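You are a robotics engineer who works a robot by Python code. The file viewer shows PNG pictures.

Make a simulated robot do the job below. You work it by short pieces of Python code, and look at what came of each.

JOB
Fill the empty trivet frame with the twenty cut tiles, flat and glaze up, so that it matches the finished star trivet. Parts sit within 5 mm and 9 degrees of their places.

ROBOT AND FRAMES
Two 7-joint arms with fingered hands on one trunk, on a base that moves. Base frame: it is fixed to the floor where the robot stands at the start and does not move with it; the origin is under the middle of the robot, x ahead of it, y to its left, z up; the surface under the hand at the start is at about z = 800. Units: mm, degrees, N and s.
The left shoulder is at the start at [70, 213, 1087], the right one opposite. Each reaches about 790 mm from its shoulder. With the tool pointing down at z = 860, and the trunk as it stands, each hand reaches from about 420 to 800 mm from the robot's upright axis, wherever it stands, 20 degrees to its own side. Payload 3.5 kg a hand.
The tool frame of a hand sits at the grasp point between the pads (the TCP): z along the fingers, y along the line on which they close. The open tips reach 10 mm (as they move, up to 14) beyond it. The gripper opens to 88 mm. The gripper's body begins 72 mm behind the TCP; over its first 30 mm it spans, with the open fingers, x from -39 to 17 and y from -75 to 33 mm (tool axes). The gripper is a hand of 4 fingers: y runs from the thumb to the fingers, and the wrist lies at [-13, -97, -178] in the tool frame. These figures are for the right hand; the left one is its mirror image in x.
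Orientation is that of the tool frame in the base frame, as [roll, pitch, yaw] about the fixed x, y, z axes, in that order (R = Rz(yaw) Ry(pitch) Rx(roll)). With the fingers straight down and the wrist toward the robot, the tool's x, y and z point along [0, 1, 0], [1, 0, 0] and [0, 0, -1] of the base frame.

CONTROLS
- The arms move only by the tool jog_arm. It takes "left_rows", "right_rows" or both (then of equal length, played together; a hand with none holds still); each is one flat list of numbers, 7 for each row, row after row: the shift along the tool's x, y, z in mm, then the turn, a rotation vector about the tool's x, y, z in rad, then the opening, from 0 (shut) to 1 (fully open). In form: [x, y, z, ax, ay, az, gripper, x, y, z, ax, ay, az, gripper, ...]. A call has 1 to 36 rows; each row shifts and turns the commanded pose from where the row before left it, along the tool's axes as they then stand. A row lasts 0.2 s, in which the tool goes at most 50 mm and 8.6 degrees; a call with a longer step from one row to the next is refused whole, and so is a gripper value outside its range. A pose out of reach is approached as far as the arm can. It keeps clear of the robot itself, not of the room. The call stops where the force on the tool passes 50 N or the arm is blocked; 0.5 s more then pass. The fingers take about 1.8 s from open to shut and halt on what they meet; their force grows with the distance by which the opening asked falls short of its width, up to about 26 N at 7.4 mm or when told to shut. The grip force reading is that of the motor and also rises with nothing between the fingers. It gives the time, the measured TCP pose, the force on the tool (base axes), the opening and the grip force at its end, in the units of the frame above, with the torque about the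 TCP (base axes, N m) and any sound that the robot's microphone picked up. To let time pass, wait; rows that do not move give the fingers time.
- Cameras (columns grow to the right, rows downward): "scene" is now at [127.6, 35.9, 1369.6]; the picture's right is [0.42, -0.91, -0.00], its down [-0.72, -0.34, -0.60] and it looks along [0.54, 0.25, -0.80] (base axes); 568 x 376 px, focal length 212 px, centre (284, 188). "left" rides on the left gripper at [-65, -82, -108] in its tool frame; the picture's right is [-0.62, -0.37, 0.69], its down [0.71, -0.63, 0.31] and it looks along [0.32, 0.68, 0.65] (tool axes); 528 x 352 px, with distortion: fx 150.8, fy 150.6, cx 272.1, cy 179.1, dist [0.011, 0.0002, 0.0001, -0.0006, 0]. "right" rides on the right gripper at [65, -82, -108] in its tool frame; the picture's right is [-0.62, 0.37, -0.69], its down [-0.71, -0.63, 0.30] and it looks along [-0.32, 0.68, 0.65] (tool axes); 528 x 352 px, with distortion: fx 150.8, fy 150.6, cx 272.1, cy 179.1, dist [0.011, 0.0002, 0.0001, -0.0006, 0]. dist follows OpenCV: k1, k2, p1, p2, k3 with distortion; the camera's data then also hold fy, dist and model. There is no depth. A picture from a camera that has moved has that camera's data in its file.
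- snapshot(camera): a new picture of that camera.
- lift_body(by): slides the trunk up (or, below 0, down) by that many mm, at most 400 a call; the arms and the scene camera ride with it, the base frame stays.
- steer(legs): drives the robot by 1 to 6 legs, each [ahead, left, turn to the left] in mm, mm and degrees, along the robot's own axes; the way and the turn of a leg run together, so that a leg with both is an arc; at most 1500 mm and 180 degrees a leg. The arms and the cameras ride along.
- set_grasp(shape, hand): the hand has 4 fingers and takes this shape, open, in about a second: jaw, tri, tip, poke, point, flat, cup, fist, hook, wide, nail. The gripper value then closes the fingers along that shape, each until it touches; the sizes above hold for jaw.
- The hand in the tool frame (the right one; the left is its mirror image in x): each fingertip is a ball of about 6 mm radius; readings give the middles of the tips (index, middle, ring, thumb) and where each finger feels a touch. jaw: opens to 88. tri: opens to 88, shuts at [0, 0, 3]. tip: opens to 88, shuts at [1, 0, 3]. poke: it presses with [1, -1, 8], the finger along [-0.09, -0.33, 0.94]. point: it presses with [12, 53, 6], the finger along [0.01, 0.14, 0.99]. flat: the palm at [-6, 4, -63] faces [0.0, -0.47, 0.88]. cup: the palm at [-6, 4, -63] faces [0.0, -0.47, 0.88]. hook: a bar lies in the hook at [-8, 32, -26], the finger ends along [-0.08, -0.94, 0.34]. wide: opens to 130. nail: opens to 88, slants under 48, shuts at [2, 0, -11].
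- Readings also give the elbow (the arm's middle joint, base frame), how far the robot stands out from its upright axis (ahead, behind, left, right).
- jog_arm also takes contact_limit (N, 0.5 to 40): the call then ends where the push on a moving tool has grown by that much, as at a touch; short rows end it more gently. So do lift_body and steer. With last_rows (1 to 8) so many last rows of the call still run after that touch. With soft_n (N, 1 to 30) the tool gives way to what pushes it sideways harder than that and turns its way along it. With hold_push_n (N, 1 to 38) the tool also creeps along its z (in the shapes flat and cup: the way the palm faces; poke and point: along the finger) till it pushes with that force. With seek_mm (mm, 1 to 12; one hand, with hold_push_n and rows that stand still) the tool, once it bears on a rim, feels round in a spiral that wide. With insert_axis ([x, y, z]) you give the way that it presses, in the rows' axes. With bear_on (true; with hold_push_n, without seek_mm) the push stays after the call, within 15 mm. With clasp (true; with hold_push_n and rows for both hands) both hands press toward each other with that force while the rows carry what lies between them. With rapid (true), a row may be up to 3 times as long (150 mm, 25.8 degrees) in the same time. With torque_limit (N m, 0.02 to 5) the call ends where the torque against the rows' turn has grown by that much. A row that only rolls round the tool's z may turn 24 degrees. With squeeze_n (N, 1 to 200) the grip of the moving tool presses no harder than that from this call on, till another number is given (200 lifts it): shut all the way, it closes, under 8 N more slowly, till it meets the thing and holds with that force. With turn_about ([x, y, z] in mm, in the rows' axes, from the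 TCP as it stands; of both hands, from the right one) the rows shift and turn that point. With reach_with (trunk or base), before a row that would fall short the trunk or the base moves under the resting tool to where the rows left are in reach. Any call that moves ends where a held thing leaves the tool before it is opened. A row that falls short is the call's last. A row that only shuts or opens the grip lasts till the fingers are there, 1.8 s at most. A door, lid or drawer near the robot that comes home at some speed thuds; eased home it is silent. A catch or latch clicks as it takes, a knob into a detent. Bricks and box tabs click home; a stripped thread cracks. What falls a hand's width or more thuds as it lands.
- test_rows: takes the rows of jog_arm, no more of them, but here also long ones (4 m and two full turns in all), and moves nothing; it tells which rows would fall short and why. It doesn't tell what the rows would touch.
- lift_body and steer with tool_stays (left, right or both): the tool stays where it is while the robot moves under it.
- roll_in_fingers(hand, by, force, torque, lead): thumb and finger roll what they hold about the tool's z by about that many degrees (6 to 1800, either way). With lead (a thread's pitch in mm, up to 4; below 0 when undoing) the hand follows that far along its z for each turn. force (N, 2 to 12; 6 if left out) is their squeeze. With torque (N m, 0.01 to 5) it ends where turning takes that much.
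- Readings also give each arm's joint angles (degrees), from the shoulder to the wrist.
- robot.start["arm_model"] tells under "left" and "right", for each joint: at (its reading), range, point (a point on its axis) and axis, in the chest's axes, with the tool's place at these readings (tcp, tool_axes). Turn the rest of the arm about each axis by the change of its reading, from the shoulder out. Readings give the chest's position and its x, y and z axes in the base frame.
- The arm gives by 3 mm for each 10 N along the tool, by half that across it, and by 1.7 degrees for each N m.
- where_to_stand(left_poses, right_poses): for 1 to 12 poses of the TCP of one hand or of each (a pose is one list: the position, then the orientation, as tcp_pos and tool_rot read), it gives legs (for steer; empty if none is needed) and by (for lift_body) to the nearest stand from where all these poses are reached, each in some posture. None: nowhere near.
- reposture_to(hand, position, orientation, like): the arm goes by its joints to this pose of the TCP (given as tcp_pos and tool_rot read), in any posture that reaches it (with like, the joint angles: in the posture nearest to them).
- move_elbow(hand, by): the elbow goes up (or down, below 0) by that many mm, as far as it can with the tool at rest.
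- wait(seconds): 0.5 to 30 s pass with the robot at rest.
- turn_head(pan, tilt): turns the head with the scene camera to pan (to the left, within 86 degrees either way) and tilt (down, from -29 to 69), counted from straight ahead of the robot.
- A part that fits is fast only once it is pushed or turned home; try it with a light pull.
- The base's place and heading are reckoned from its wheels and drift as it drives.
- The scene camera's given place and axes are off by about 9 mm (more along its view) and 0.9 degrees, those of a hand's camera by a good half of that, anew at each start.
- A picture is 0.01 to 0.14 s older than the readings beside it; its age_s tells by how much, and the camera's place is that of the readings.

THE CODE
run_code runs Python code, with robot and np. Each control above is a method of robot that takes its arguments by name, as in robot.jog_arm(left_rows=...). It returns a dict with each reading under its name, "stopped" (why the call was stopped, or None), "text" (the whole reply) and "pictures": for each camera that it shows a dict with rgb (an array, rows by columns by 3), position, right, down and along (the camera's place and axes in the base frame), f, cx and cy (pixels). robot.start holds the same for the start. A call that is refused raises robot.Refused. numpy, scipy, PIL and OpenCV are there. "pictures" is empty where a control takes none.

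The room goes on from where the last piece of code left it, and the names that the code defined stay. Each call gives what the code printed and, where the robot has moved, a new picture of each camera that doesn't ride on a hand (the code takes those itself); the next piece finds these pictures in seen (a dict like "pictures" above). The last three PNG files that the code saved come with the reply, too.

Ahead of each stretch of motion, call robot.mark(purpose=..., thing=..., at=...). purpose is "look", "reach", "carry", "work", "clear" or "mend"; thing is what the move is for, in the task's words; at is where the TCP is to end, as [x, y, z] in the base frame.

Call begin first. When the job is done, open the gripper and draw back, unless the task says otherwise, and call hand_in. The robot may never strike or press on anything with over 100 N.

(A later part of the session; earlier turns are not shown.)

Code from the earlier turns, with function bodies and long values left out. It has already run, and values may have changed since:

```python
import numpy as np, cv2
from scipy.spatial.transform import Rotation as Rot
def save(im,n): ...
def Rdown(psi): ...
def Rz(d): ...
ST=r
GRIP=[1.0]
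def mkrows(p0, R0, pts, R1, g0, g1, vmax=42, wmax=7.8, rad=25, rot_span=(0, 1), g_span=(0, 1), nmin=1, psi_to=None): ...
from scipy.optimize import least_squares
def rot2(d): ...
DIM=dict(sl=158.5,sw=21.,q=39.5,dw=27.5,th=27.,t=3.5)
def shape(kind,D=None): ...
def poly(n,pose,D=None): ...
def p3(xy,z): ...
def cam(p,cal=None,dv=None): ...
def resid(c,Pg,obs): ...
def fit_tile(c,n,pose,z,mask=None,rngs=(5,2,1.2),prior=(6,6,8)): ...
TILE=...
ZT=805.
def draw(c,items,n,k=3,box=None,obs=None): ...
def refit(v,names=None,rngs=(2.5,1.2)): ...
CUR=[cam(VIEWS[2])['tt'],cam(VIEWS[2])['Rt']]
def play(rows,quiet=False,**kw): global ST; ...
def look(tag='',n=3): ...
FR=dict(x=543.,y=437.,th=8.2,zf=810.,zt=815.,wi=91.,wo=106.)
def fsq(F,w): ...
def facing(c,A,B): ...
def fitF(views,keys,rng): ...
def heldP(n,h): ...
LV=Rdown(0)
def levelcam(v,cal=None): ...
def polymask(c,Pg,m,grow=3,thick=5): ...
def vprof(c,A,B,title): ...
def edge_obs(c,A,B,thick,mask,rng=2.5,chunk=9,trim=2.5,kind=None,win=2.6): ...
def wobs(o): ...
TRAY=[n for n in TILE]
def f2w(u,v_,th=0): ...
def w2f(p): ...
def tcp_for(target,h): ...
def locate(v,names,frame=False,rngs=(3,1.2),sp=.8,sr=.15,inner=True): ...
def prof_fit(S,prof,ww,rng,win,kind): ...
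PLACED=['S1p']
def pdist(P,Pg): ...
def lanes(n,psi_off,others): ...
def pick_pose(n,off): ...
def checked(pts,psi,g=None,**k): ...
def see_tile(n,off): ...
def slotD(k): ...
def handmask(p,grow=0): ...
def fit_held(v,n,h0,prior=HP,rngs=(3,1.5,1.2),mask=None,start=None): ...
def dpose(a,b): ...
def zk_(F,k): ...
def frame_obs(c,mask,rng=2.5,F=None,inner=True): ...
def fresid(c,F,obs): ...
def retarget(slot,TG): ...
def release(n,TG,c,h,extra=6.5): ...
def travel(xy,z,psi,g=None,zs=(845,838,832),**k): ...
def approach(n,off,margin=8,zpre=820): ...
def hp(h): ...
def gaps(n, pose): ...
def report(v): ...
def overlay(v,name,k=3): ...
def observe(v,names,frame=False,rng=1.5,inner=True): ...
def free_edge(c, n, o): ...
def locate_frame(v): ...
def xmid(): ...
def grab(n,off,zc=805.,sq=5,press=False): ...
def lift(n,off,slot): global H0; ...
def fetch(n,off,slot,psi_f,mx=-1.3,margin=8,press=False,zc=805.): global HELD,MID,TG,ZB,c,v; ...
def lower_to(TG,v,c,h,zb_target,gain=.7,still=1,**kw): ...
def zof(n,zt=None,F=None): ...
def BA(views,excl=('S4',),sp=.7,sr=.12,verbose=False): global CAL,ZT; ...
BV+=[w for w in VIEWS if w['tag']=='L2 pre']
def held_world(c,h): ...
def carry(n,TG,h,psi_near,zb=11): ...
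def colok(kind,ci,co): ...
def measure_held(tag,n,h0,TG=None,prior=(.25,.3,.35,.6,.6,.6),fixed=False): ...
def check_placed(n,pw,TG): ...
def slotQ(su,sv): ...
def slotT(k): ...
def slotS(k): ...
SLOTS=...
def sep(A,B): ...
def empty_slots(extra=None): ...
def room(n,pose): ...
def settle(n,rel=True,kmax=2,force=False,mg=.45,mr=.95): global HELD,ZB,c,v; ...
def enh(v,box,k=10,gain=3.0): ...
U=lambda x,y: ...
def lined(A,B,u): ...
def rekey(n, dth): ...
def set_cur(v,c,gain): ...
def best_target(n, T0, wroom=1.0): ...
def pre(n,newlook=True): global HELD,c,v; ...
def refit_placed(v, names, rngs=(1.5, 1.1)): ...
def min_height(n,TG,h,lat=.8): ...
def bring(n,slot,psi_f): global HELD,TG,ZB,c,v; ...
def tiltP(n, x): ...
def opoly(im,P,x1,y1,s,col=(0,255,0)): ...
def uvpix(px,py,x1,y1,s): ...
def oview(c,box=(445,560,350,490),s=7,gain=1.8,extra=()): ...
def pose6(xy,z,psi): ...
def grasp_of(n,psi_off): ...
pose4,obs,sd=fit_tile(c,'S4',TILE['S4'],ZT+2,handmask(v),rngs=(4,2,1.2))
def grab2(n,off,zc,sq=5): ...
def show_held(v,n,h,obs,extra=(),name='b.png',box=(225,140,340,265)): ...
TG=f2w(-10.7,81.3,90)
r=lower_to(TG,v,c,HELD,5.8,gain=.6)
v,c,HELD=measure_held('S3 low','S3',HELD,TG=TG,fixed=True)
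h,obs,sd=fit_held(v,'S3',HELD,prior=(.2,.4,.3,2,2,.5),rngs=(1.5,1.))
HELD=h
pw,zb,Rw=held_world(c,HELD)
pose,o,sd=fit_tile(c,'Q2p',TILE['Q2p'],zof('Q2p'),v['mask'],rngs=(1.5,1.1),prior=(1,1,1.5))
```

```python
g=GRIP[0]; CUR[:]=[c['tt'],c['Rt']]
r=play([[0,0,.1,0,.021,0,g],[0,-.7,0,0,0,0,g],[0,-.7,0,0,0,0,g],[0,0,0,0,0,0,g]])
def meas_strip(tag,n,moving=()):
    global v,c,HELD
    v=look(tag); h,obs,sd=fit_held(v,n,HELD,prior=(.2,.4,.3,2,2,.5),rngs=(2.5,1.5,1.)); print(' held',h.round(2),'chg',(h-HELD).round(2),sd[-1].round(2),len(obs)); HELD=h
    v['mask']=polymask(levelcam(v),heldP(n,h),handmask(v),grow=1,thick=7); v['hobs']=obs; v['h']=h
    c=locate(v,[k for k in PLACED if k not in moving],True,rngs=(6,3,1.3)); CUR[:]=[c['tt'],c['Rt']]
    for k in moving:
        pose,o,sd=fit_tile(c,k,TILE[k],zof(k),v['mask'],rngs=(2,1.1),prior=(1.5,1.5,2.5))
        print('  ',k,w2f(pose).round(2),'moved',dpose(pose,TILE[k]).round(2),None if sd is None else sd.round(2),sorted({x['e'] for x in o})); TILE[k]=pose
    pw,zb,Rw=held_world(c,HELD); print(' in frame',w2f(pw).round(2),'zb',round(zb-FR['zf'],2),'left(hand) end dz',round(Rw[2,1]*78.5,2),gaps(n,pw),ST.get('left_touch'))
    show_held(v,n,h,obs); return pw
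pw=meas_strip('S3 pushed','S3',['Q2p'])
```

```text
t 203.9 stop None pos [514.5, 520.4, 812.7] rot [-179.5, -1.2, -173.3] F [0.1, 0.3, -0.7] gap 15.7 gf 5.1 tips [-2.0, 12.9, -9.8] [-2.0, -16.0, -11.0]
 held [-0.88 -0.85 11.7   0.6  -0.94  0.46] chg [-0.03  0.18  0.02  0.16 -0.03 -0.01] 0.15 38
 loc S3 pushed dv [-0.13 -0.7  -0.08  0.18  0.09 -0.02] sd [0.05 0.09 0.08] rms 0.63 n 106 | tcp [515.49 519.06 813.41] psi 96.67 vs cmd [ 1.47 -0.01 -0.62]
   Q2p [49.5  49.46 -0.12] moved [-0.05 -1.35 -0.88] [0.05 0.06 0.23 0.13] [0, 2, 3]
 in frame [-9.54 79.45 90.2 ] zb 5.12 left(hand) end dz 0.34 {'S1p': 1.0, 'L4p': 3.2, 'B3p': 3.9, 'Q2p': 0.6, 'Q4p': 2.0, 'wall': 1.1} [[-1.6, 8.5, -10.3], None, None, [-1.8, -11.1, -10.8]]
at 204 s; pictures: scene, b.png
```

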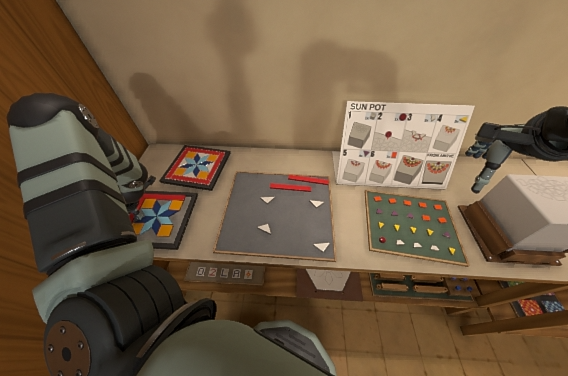

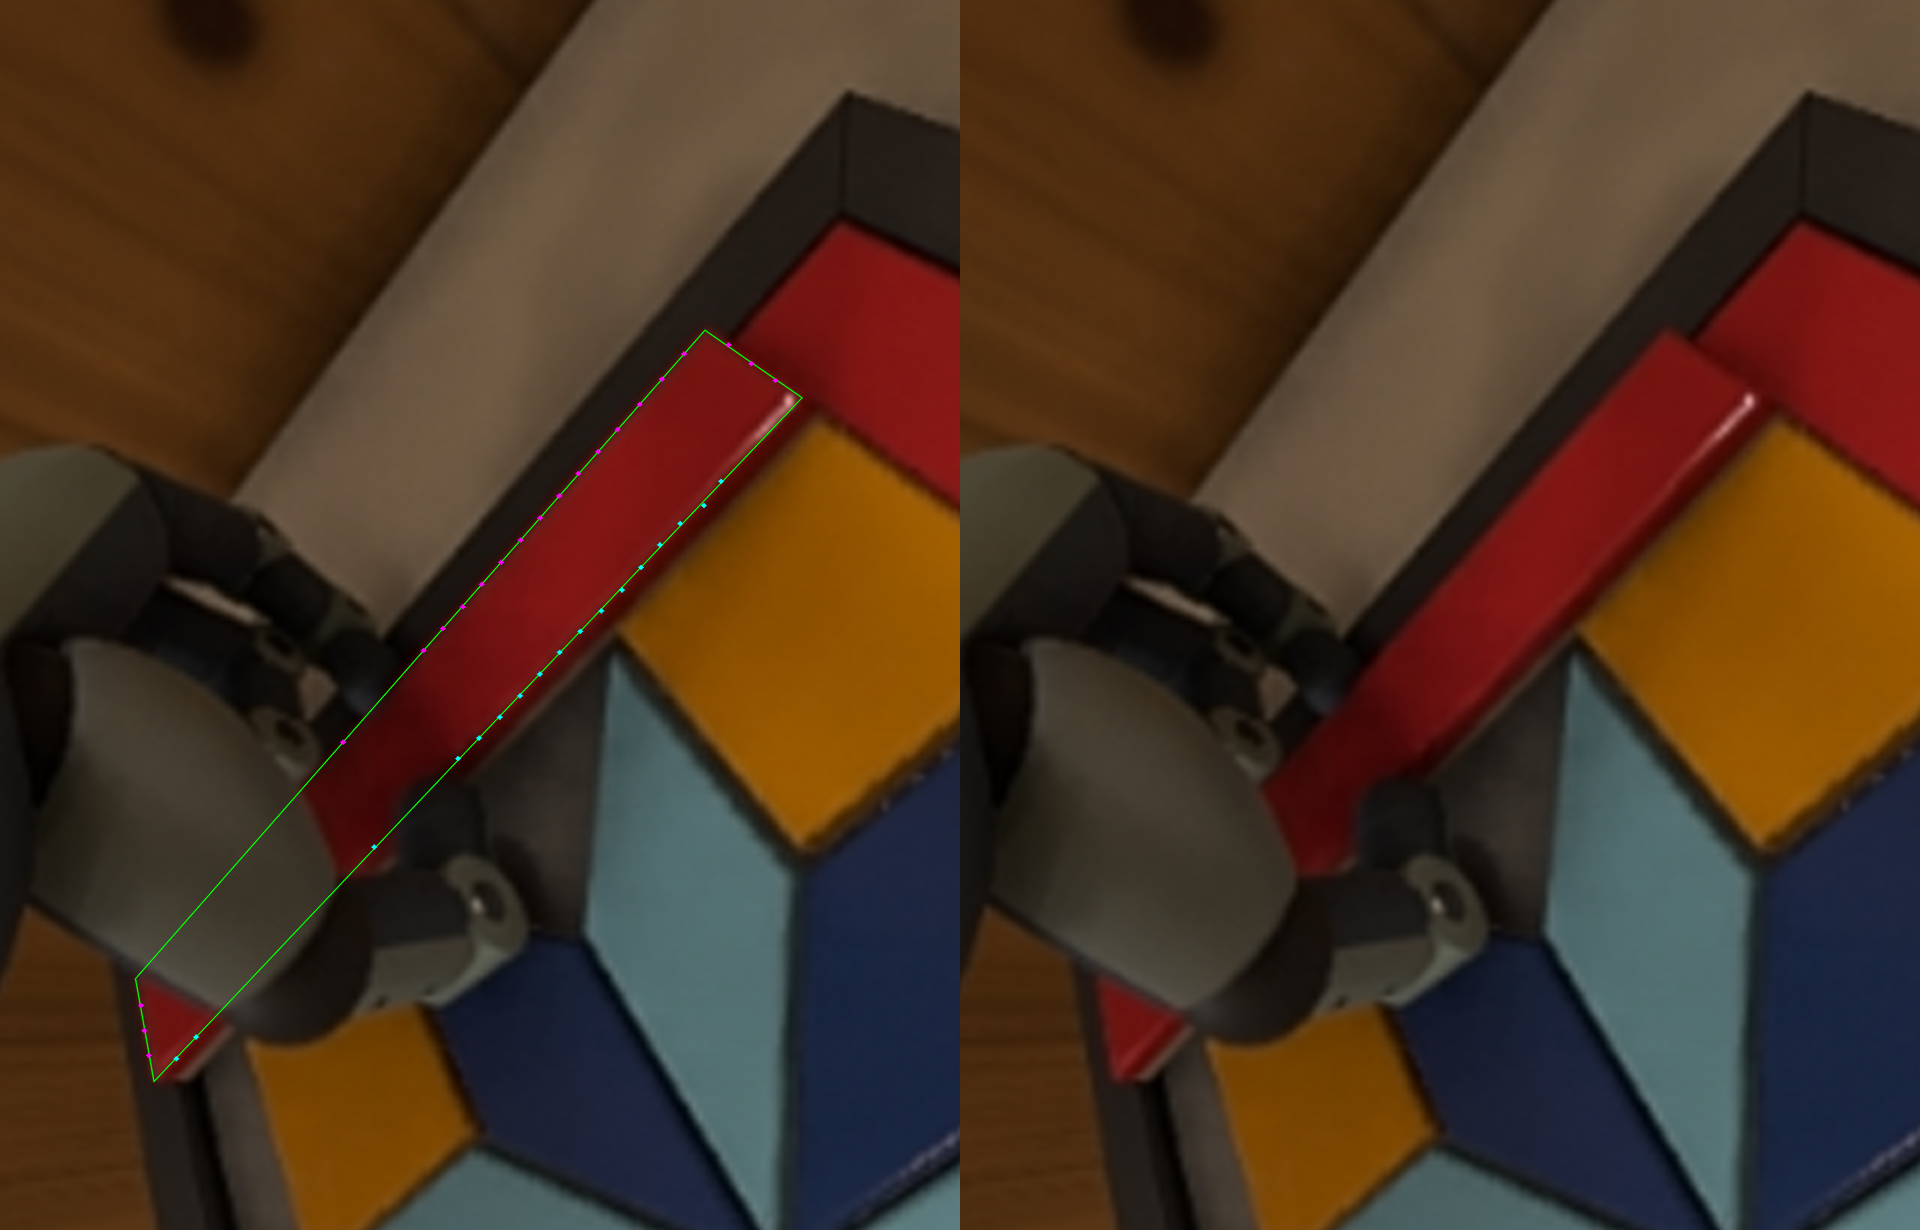

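```python
for w in BV: w['fits'].pop('Q2p',None); w['fits'].pop('B4p',None)
def check_placed(n,pw,TG):
    v=look(n+' released'); m=n+'p'
    if m in PLACED: PLACED.remove(m)
    v['mask']=polymask(cam(v),p3(poly(n,pw),zof(m)),handmask(v),grow=2,thick=7)
    c=locate_frame(v); CUR[:]=[c['tt'],c['Rt']]
    TILE[m]=pw.copy(); PLACED.append(m); hm=handmask(v); pose=pw.copy(); sd=None
    for rg in (2,1.1):
        TILE[m]=pose; Pg=p3(poly(n,pose),zof(m)); obs=[]
        for i in range(len(Pg)):
            for o in edge_obs(c,Pg[i],Pg[(i+1)%len(Pg)],DIM['t'],hm,rng=rg,kind=n[0],chunk=6):
                o.update(e=i,name=m)
                if free_edge(c,m,o) or n[0]=='T': obs.append(o)
        if len(obs)>=3:
            w=np.array([wobs(o) for o in obs])*.7
            s=least_squares(lambda x:np.r_[resid(c,p3(poly(n,x),zof(m)),obs)*w,(x-pw)/[.5,.5,1.]],pose,loss='soft_l1',f_scale=1.5); pose=s.x
            sd=np.r_[np.sqrt(np.diag(np.linalg.inv(s.jac.T@s.jac))),np.std(resid(c,p3(poly(n,pose),zof(m)),obs))]
    TILE[m]=pose
    print(' placed',m,w2f(pose).round(2),'off target',dpose(pose,TG).round(2),'vs held',dpose(pose,pw).round(2),'sd',None if sd is None else sd.round(2),len(obs))
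    box,k=((225,140,340,265),7) if n[0]!='S' else ((205,80,365,285),6)
    a=draw(c,[p3(poly(m,pose),zof(m))],None,k,box,obs); b=draw(c,[],None,k,box); save(np.hstack([a,b]),'c.png')
    if obs: v['fits'][m]=(None,obs)
    return v,c
v,c=release('S3',f2w(*SLOTS['Ss1']),c,HELD); BV.append(v); print(gaps('S3',TILE['S3p']),room('S3',TILE['S3p']))
```

```text
t 205.2 stop None pos [514.5, 520.3, 812.9] rot [-179.5, -1.2, -173.3] F [0.4, -0.2, 0.7] gap 26.3 gf 0.1 tips [-1.5, 19.2, -9.6] [-1.1, -21.4, -11.7]
 loc S3 released dv [-0.13 -0.67 -0.03  0.13  0.04 -0.04] sd [0.05 0.09 0.08] rms 0.52 n 99 | tcp [515.43 518.93 813.65] psi 96.63 vs cmd [-0.06 -0.13  0.25]
 placed S3p [-9.39 79.24 90.04] off target [ 1.21 -1.11  0.04] vs held [ 0.15 -0.21 -0.16] sd [0.32 0.12 0.15 0.22] 24
{'S1p': 0.9, 'L4p': 2.9, 'B3p': 3.8, 'Q2p': 0.3, 'Q4p': 1.9, 'wall': 1.6} {'Tt1': 0.9, 'Ss2': 1.0}
at 205 s; pictures: scene, c.png
```

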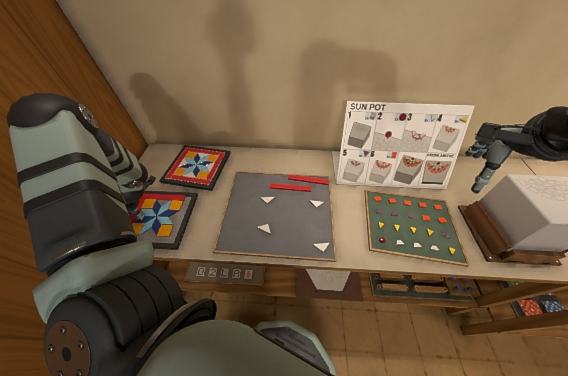

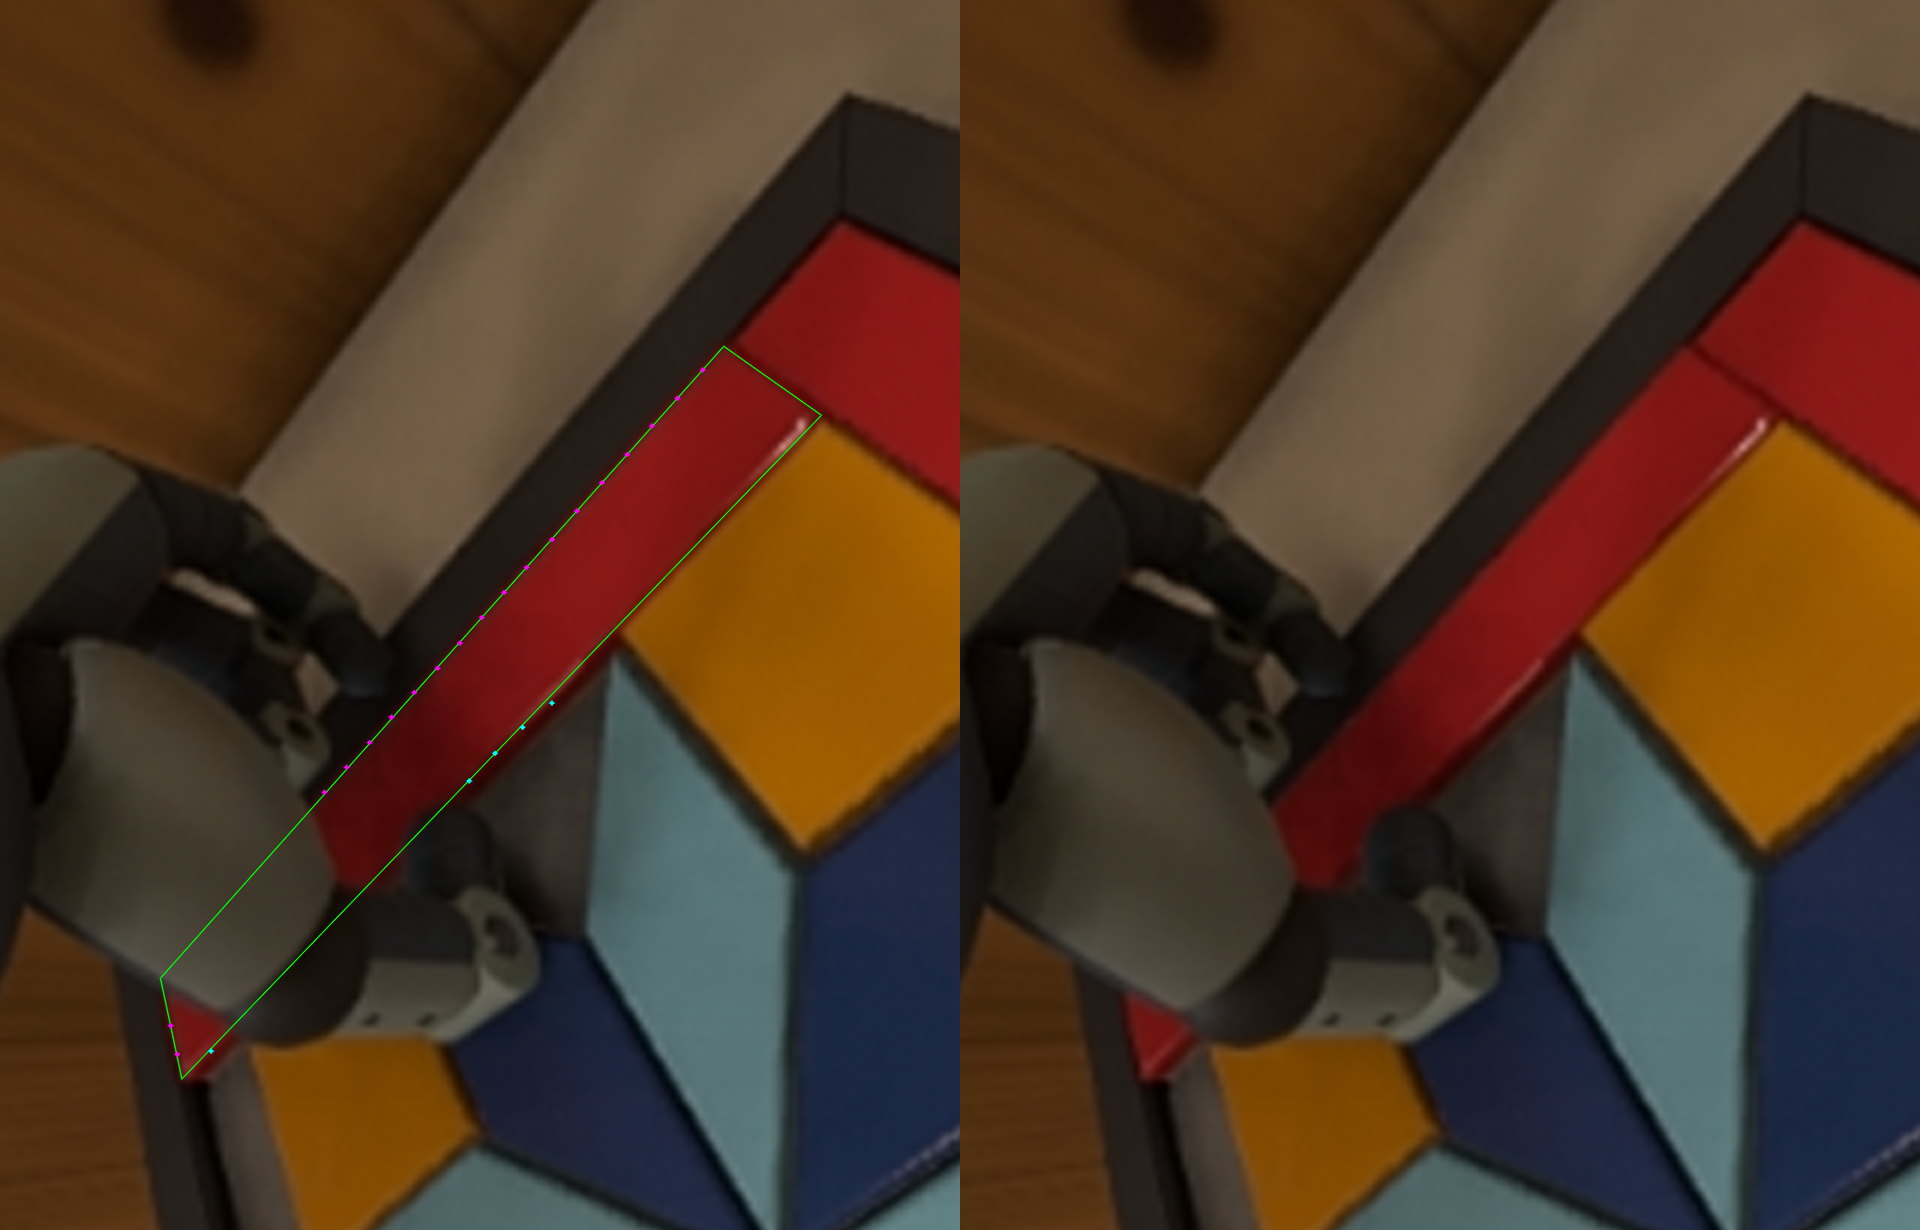

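```python
TILE['S4']=pose4.copy(); MID=np.array([-1.4,-.5,0])
v,c=approach('S2',0,9); BV.append(v); set_cur(v,c,.8)
def fit6(c,n,pose,z,mask,prior=(5,5,4,1.5,2,4),rngs=(4,2,1.2)):
    def P6(x): return p3(shape(n[0]),0)@(Rz(x[2])@Rot.from_euler('xy',x[4:6],degrees=True).as_matrix()).T+[x[0],x[1],x[3]]
    x0=np.r_[pose,z,0,0]; x=x0.copy()
    for rg in rngs:
        Pg=P6(x); obs=[]
        for i in range(len(Pg)):
            for o in edge_obs(c,Pg[i],Pg[(i+1)%len(Pg)],DIM['t'],mask,rng=rg,kind=n[0],chunk=7): o.update(e=i); obs.append(o)
        w=np.array([wobs(o) for o in obs])
        s=least_squares(lambda y:np.r_[resid(c,P6(y),obs)*w,(y-x0)/prior],x,loss='soft_l1',f_scale=1.5); x=s.x
    return x,P6(x),obs,np.r_[np.sqrt(np.diag(np.linalg.inv(s.jac.T@s.jac))),np.std(resid(c,P6(x),obs))]
x4,P4,obs,sd=fit6(c,'S4',TILE['S4'],ZT+2,handmask(v)); print(x4.round(2),sd.round(2),len(obs)); print(P4.round(1)); print(poly('S2',TILE['S2']).round(1))
draw(c,[p3(poly(t,TILE[t]),ZT) for t in TRAY if t!='S4']+[P4],'a.png',5,(190,50,440,290),obs)
```

```text
t 208.9 stop None pos [746.4, 14.2, 818.3] rot [-179.9, -0.3, 93.9] F [0.2, -0.6, 0.2] gap 28.9 gf 0.2 tips [-0.6, 21.0, -10.0] [-1.1, -21.4, -11.7]
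  rows 16 ztr 845 bow 0 q [112.7, 4.2, 9.9, 90.5, 21.0, 14.0, 14.0] elbow [514.6, 81.3, 1253.2]
 loc S2 above dv [ 0.19  0.04  0.21 -0.12 -0.12 -0.07] sd [0.05 0.08 0.11] rms 0.59 n 67 | tcp [746.1   13.76 817.5 ] psi 3.75 vs cmd [ 1.47  0.05 -2.5 ]
 tile S2 [744.25  12.12   3.81] moved [ 0.03 -0.17 -0.05] sd [0.08 0.09 0.11 0.16] 23
[792.6  -48.89  -0.33 818.25  -0.01   0.61] [1.51 1.08 0.89 1.36 0.77 0.7  0.27] 44
[[ 802.4 -127.5  818.2]
 [ 803.3   29.6  818.1]
 [ 782.8   29.7  818.3]
 [ 781.9 -127.4  818.4]]
[[759.7 -65.6]
 [749.3  91.2]
 [728.8  89.8]
 [739.2 -66.9]]
at 209 s; pictures: scene, a.png
```

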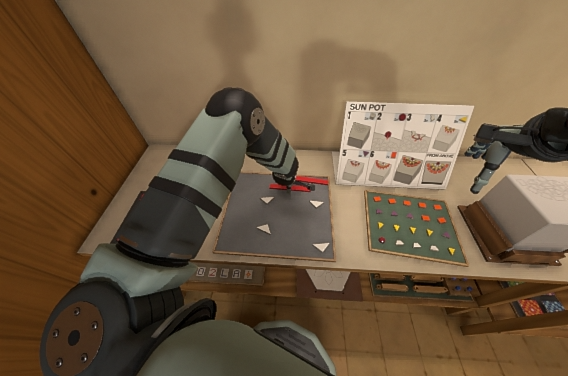

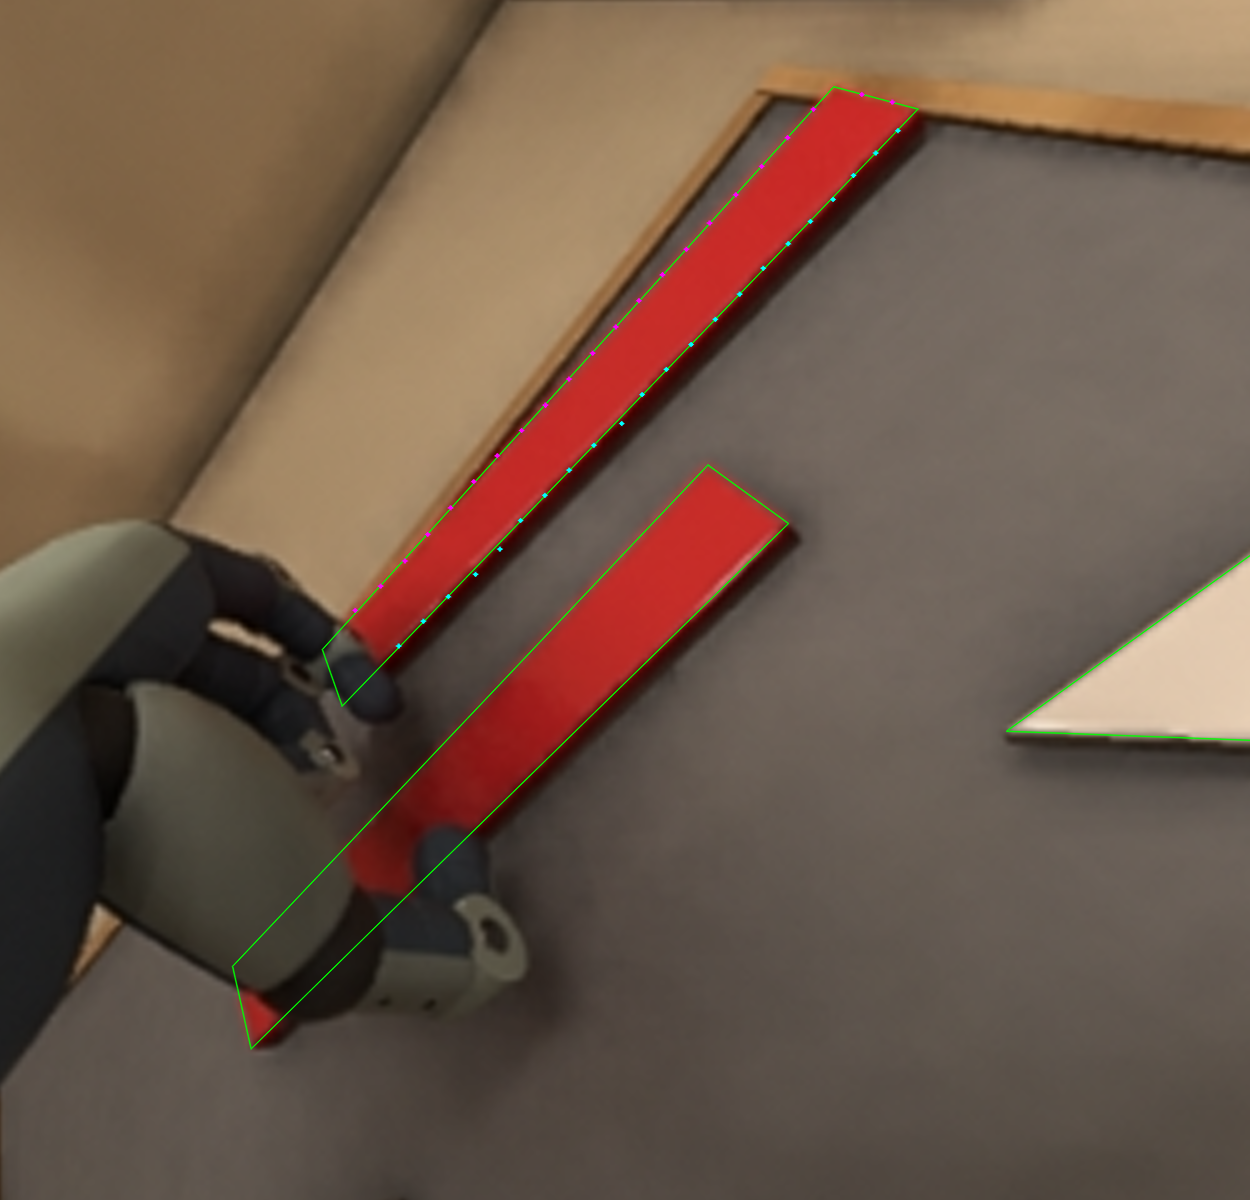

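```python
xy,psi,w=pick_pose('S2',0); e=rot2(psi)@[1,0]; g=GRIP[0]
pts=[list(xy-2.7*e)+[814],list(xy-2.7*e)+[809.],list(xy-6.8*e)+[808.],list(xy-7*e)+[804.9]]
rows=mkrows(CUR[0],CUR[1],pts,Rdown(psi),g,g,vmax=3.5,rad=1.5,rot_span=(0,.4)); print(len(rows))
r=play(np.r_[rows,[[0,0,0,0,0,0,g]],[[0,0,0,0,0,0,0]]*2],squeeze_n=5); print('  touch',r.get('left_touch'))
if r['stopped'] or r['left_finger_gap']<w-8: raise RuntimeError('grasp?')
TILE['S2'][:2]-=7*e
for w_ in BV: w_['fits'].pop('S2',None)
v,c,HELD=lift('S2',0,f2w(*SLOTS['Ss2']))
```

```text
7
t 212.0 stop None pos [740.1, 13.6, 804.6] rot [-180.0, 0.2, 93.9] F [-0.1, 0.3, 0.6] gap 16.1 gf 4.4 tips [-2.0, 13.0, -10.7] [-1.7, -16.1, -11.3]
  touch [[-1.4, 8.9, -8.8], None, None, [-1.8, -12.5, -11.2]]
t 213.5 stop None pos [738.5, 16.3, 820.0] rot [-180.0, 0.1, 93.9] F [-0.1, 1.3, -0.5] gap 15.4 gf 4.2 tips [-2.0, 13.0, -10.7] [-1.7, -16.1, -11.3]
  touch [[-2.1, 8.8, -9.6], None, None, [-2.8, -12.4, -11.5]]
 held [-0.98 -1.83 11.04 -1.64  0.34  1.17] sd [0.31 0.14 0.4  0.32 0.37 0.54 0.1 ] 40
 loc S2 lifted dv [-0.67  0.25  0.08 -0.96 -0.09 -0.22] sd [0.07 0.17 0.2 ] rms 1.38 n 39 | tcp [737.69  15.26 820.67] psi 3.62 vs cmd [ 0.02  2.18 -0.23]
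at 214 s; pictures: scene, a.png
```

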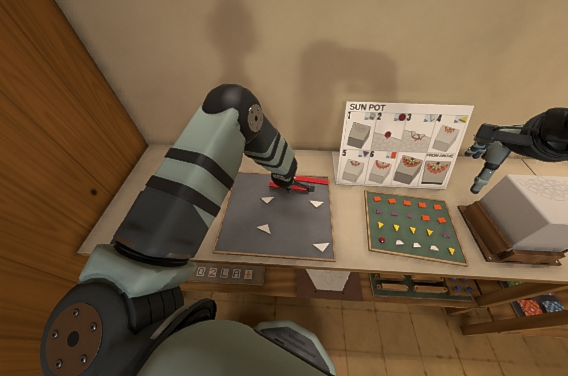

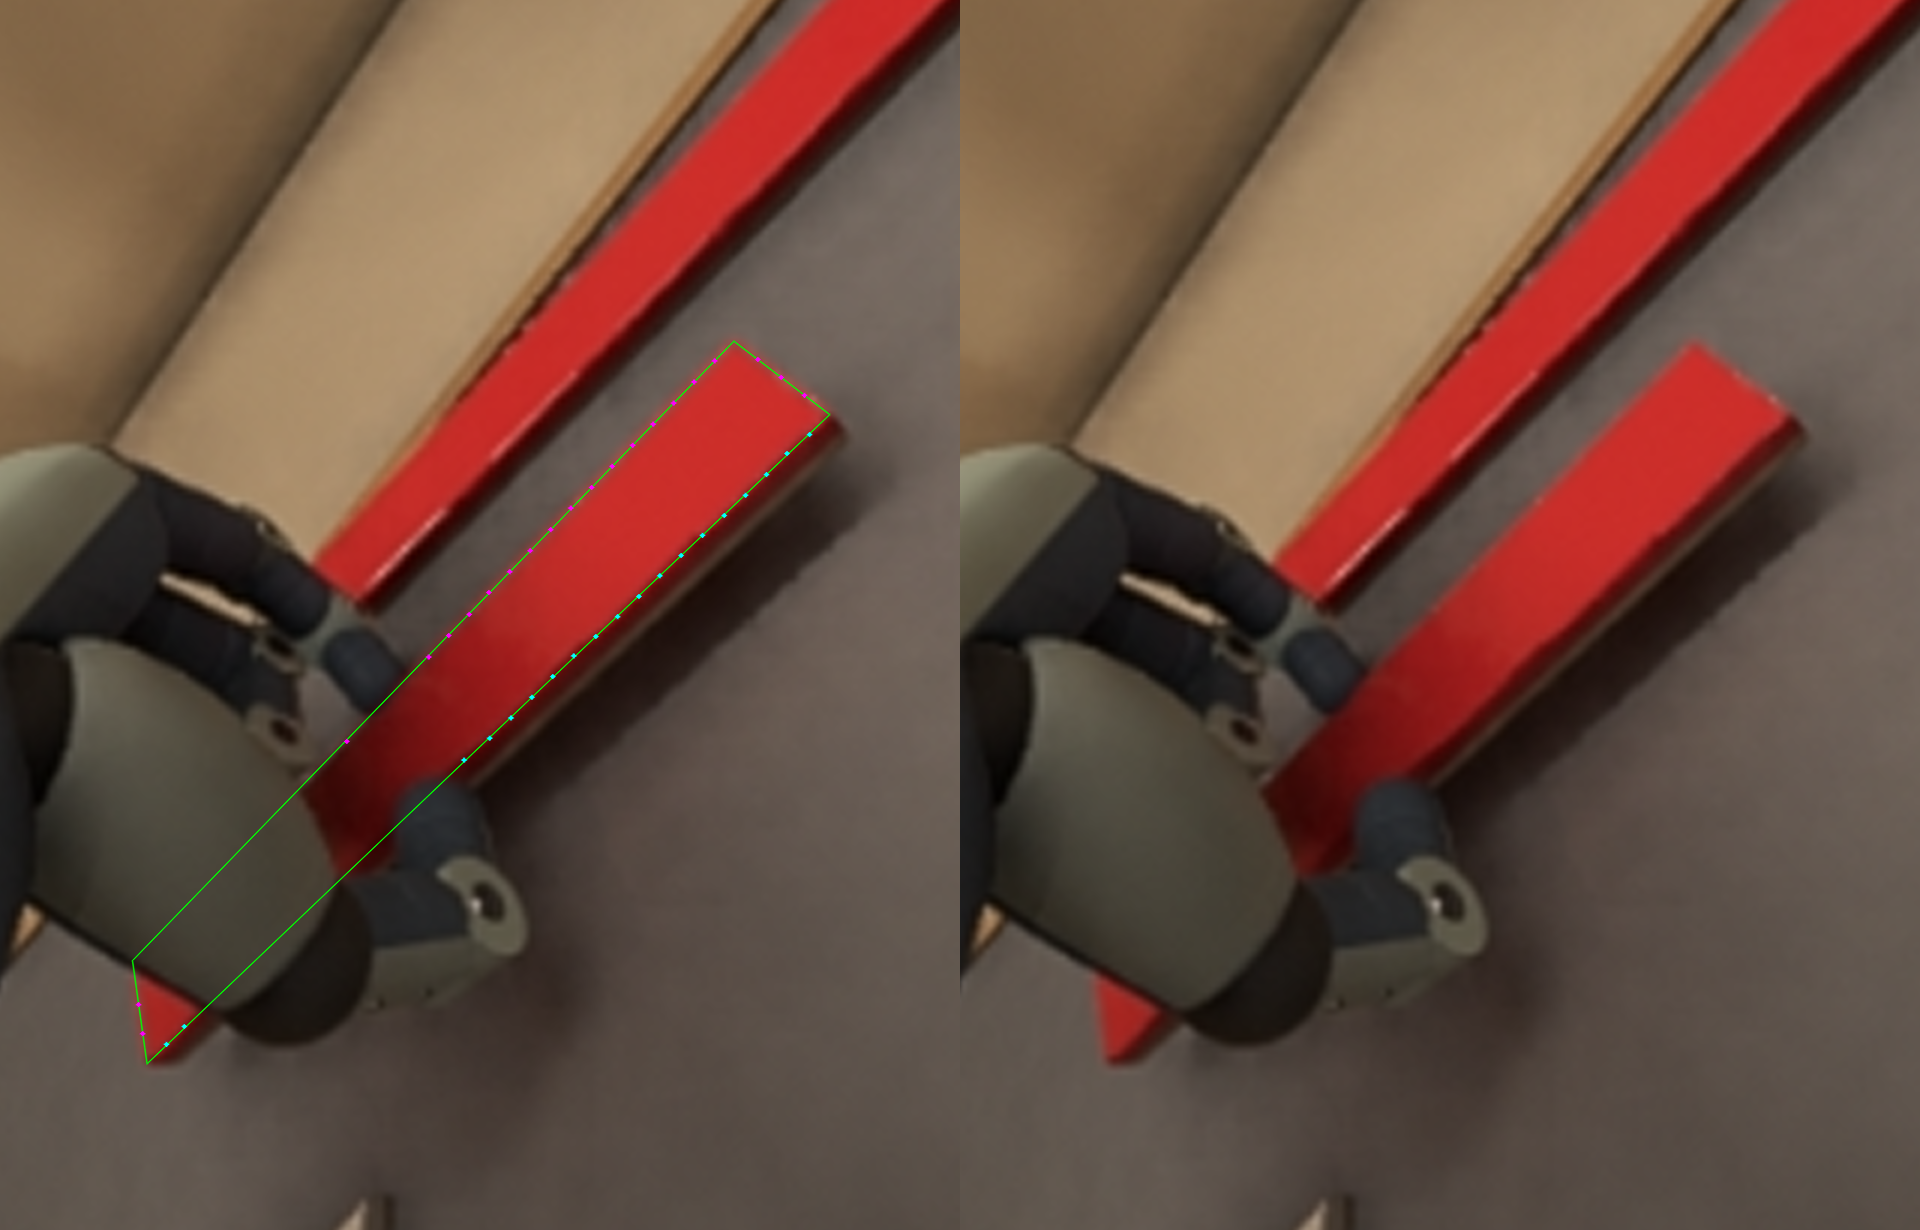

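```python
v['dv']=np.zeros(6); c0=cam(v)
draw(c0,[p3(poly(t,TILE[t]),ZT) for t in TRAY if t!='S4']+[P4],'a.png',3)
for t in ['T1','T2','T3','T4']:
    pose,obs,sd=fit_tile(c0,t,TILE[t],ZT,v['mask'],rngs=(5,2,1.2)); print(t,TILE[t].round(1),(pose-TILE[t]).round(2),len(obs))
```

```text
T1 [673.9  85.9  13.8] [ 0.46  1.3  -0.35] 13
T2 [688.  -91.9   2.3] [0.43 0.63 0.05] 28
T3 [558.3  67.9 162.5] [0. 0. 0.] 0
T4 [ 529.1 -120.6   15.4] [0. 0. 0.] 0
at 214 s; pictures: a.png
```

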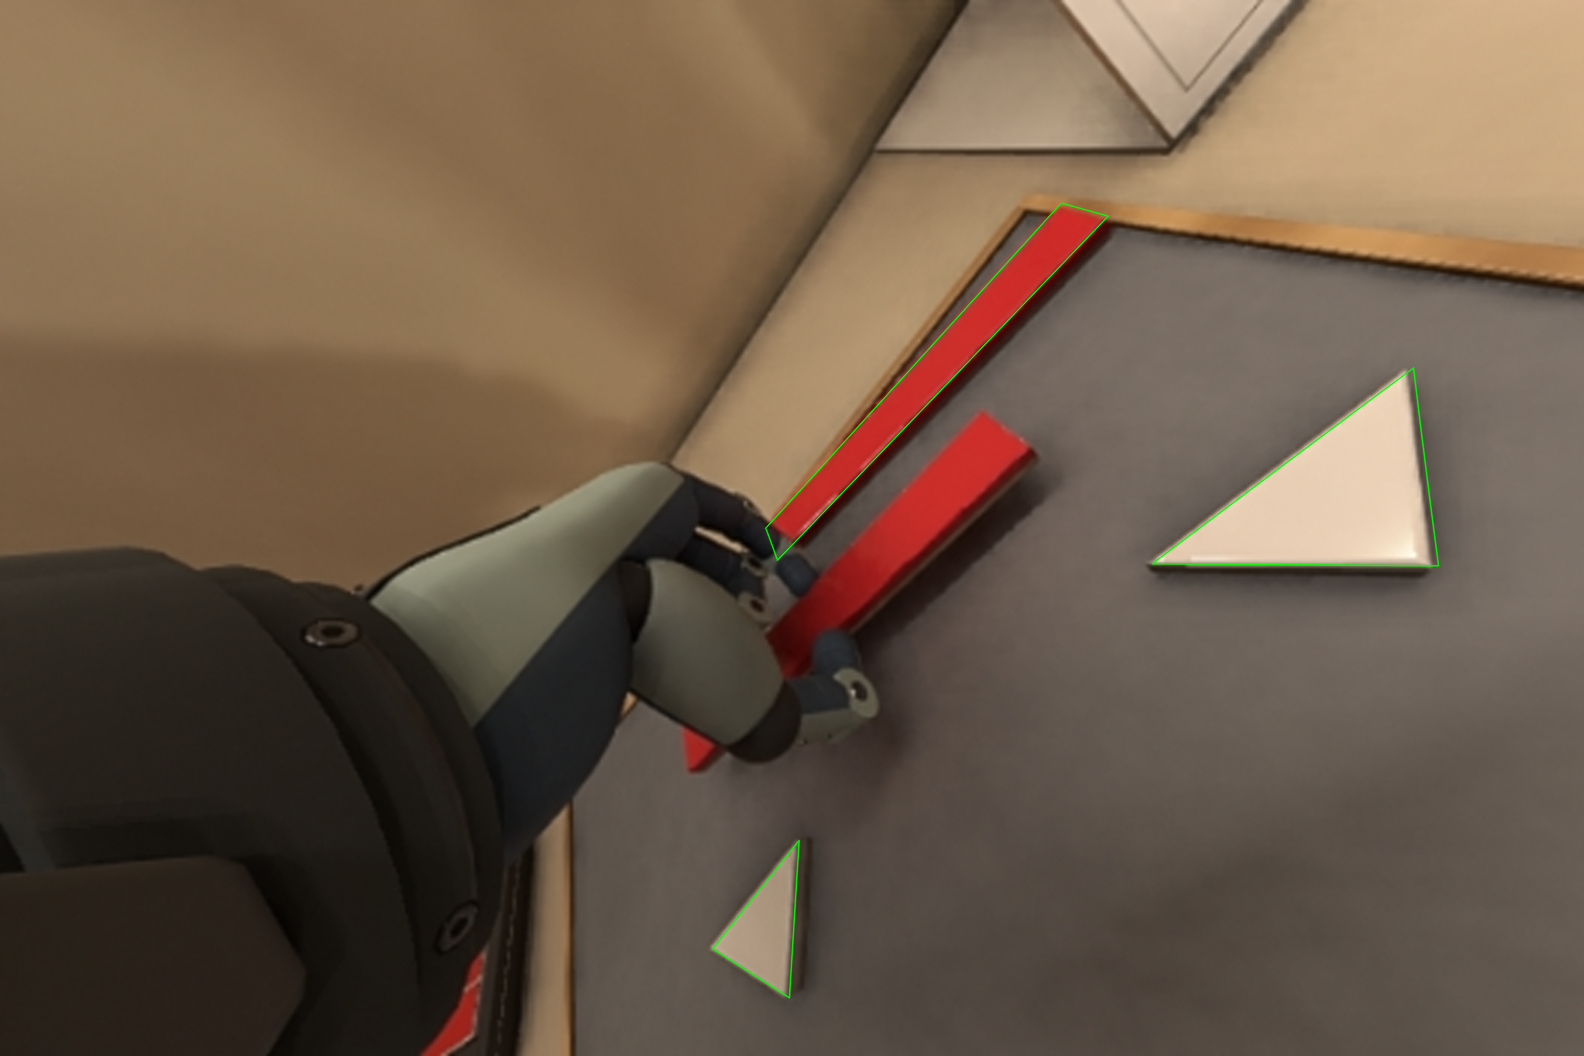

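```python
c=locate(v,['T1','T2'],rngs=(6,3,1.2)); set_cur(v,c,.6)
bring('S2',np.array([-81.5,-11.2,0]),0)
refit_placed(v,['Q1p','Q4p','B4p','L3p','S3p'])
```

```text
loc S2 lifted dv [-0.7   0.39  0.12 -1.07 -0.1  -0.24] sd [0.07 0.17 0.2 ] rms 1.49 n 40 | tcp [737.66  15.4  820.71] psi 3.59 vs cmd [-0.01  2.32 -0.19]
 release height (4.4, 'index B4p') psi 8.715212215509554
t 217.4 stop None pos [455.0, 419.5, 826.8] rot [-179.9, -0.8, 99.0] F [-0.2, 0.0, 0.1] gap 15.1 gf 5.6 tips [-2.0, 13.0, -10.7] [-3.3, -16.6, -10.5]
  rows 15 ztr 845 bow 0 q [150.8, 58.5, -78.6, 119.3, -52.0, 18.6, -65.2] elbow [378.4, 374.2, 1277.4]
  touch [[-2.8, 8.9, -10.3], None, None, [-2.9, -11.9, -10.8]]
 lifted [-0.98 -1.83 11.04 -1.64  0.34  1.17] 
 loose  [-0.99 -2.33 10.8   0.27 -0.46  0.38] [0.3  0.15 0.39 0.36 0.37 0.54 0.1 ] 39 
 tight  [-1.13 -2.25 11.05  0.04 -0.69  0.8 ] 0.09
 loc S2 pre dv [ 0.27 -0.44  0.04 -0.01  0.14  0.  ] sd [0.21 0.1  0.23] rms 0.39 n 42 | tcp [455.04 419.   827.06] psi 8.96 vs cmd [ 0.04 -0.5   0.26]
 in frame [-83.92 -13.94   2.05] bottom over floor 18.0 off target [-2.42 -2.74  2.05]
   Q1p [-50.33 -49.19   1.44] chg [-0.07 -0.11 -0.04] 4 [0, 3]
at 217 s; pictures: scene, b.png
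```

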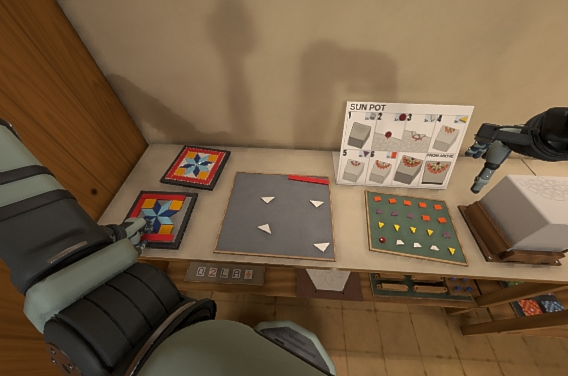

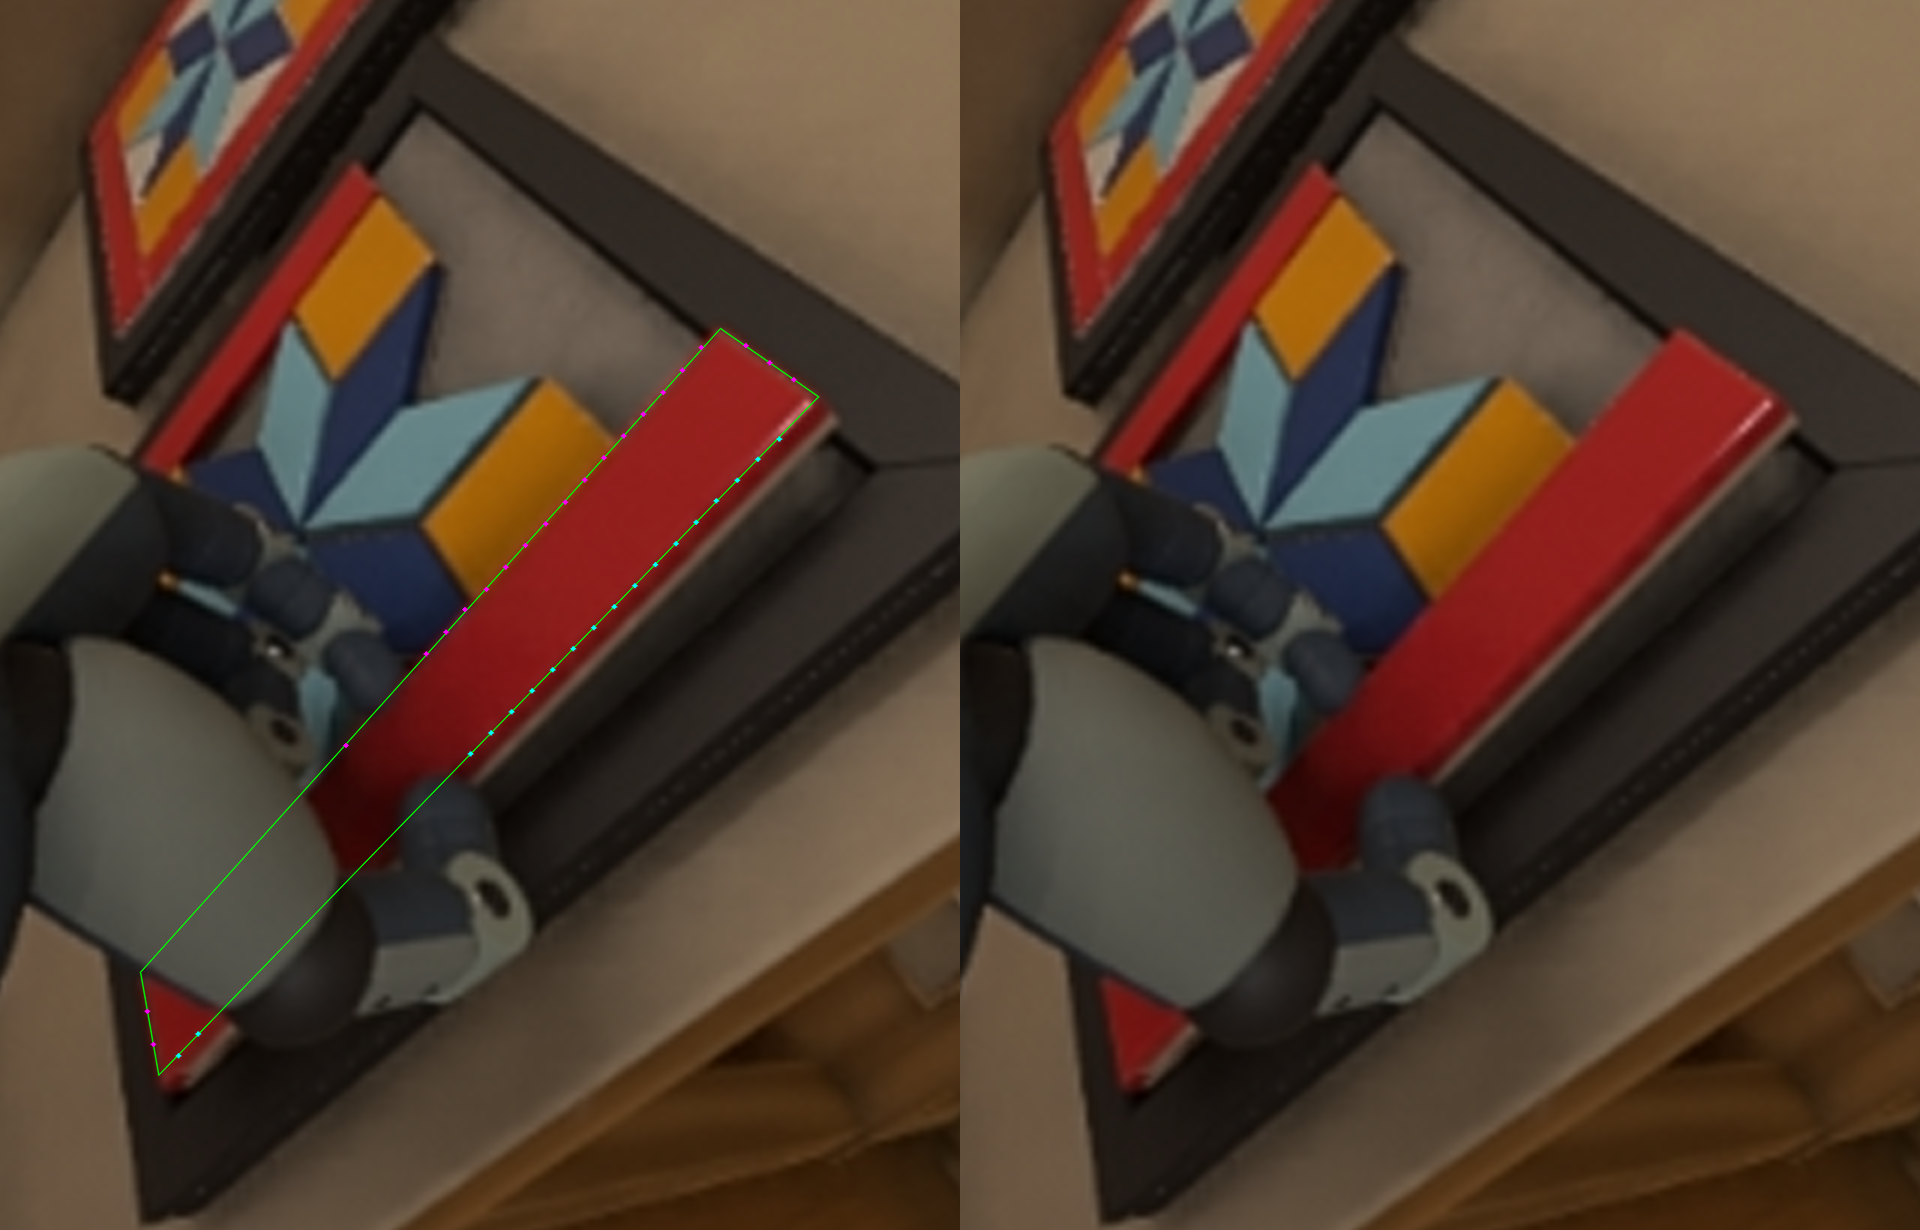

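```python
TG=f2w(-81.6,-11.4,0); print(gaps('S2',TG))
r=lower_to(TG,v,c,HELD,9.2,gain=.7)
pw=meas_strip('S2 low','S2')
```

```text
{'L3p': 3.6, 'B4p': 2.6, 'Q1p': 1.3, 'Q4p': 3.7, 'S3p': 1.8, 'wall': -0.7}
t 218.5 stop None pos [457.9, 421.7, 818.8] rot [179.8, -0.6, 97.3] F [-0.4, 0.0, -0.4] gap 15.1 gf 4.7 tips [-2.0, 13.0, -10.7] [-3.3, -16.6, -10.5]
 held [-1.09 -2.07 10.87  0.05 -0.79  0.52] chg [-0.03  0.22 -0.05 -0.11 -0.22 -0.07] 0.08 37
 loc S2 low dv [ 0.21 -0.5  -1.07 -0.11  0.08 -0.08] sd [0.36 0.1  0.2 ] rms 0.37 n 44 | tcp [457.59 421.19 819.44] psi 7.16 vs cmd [ 0.47 -0.59  1.18]
 in frame [-81.27 -11.85   0.14] zb 10.33 left(hand) end dz -0.4 {'L3p': 3.4, 'B4p': 2.2, 'Q1p': 0.9, 'Q4p': 3.6, 'S3p': 2.2, 'wall': -0.6} [[-1.7, 9.4, -10.8], None, None, [-3.1, -11.5, -10.8]]
at 219 s; pictures: scene, b.png
```

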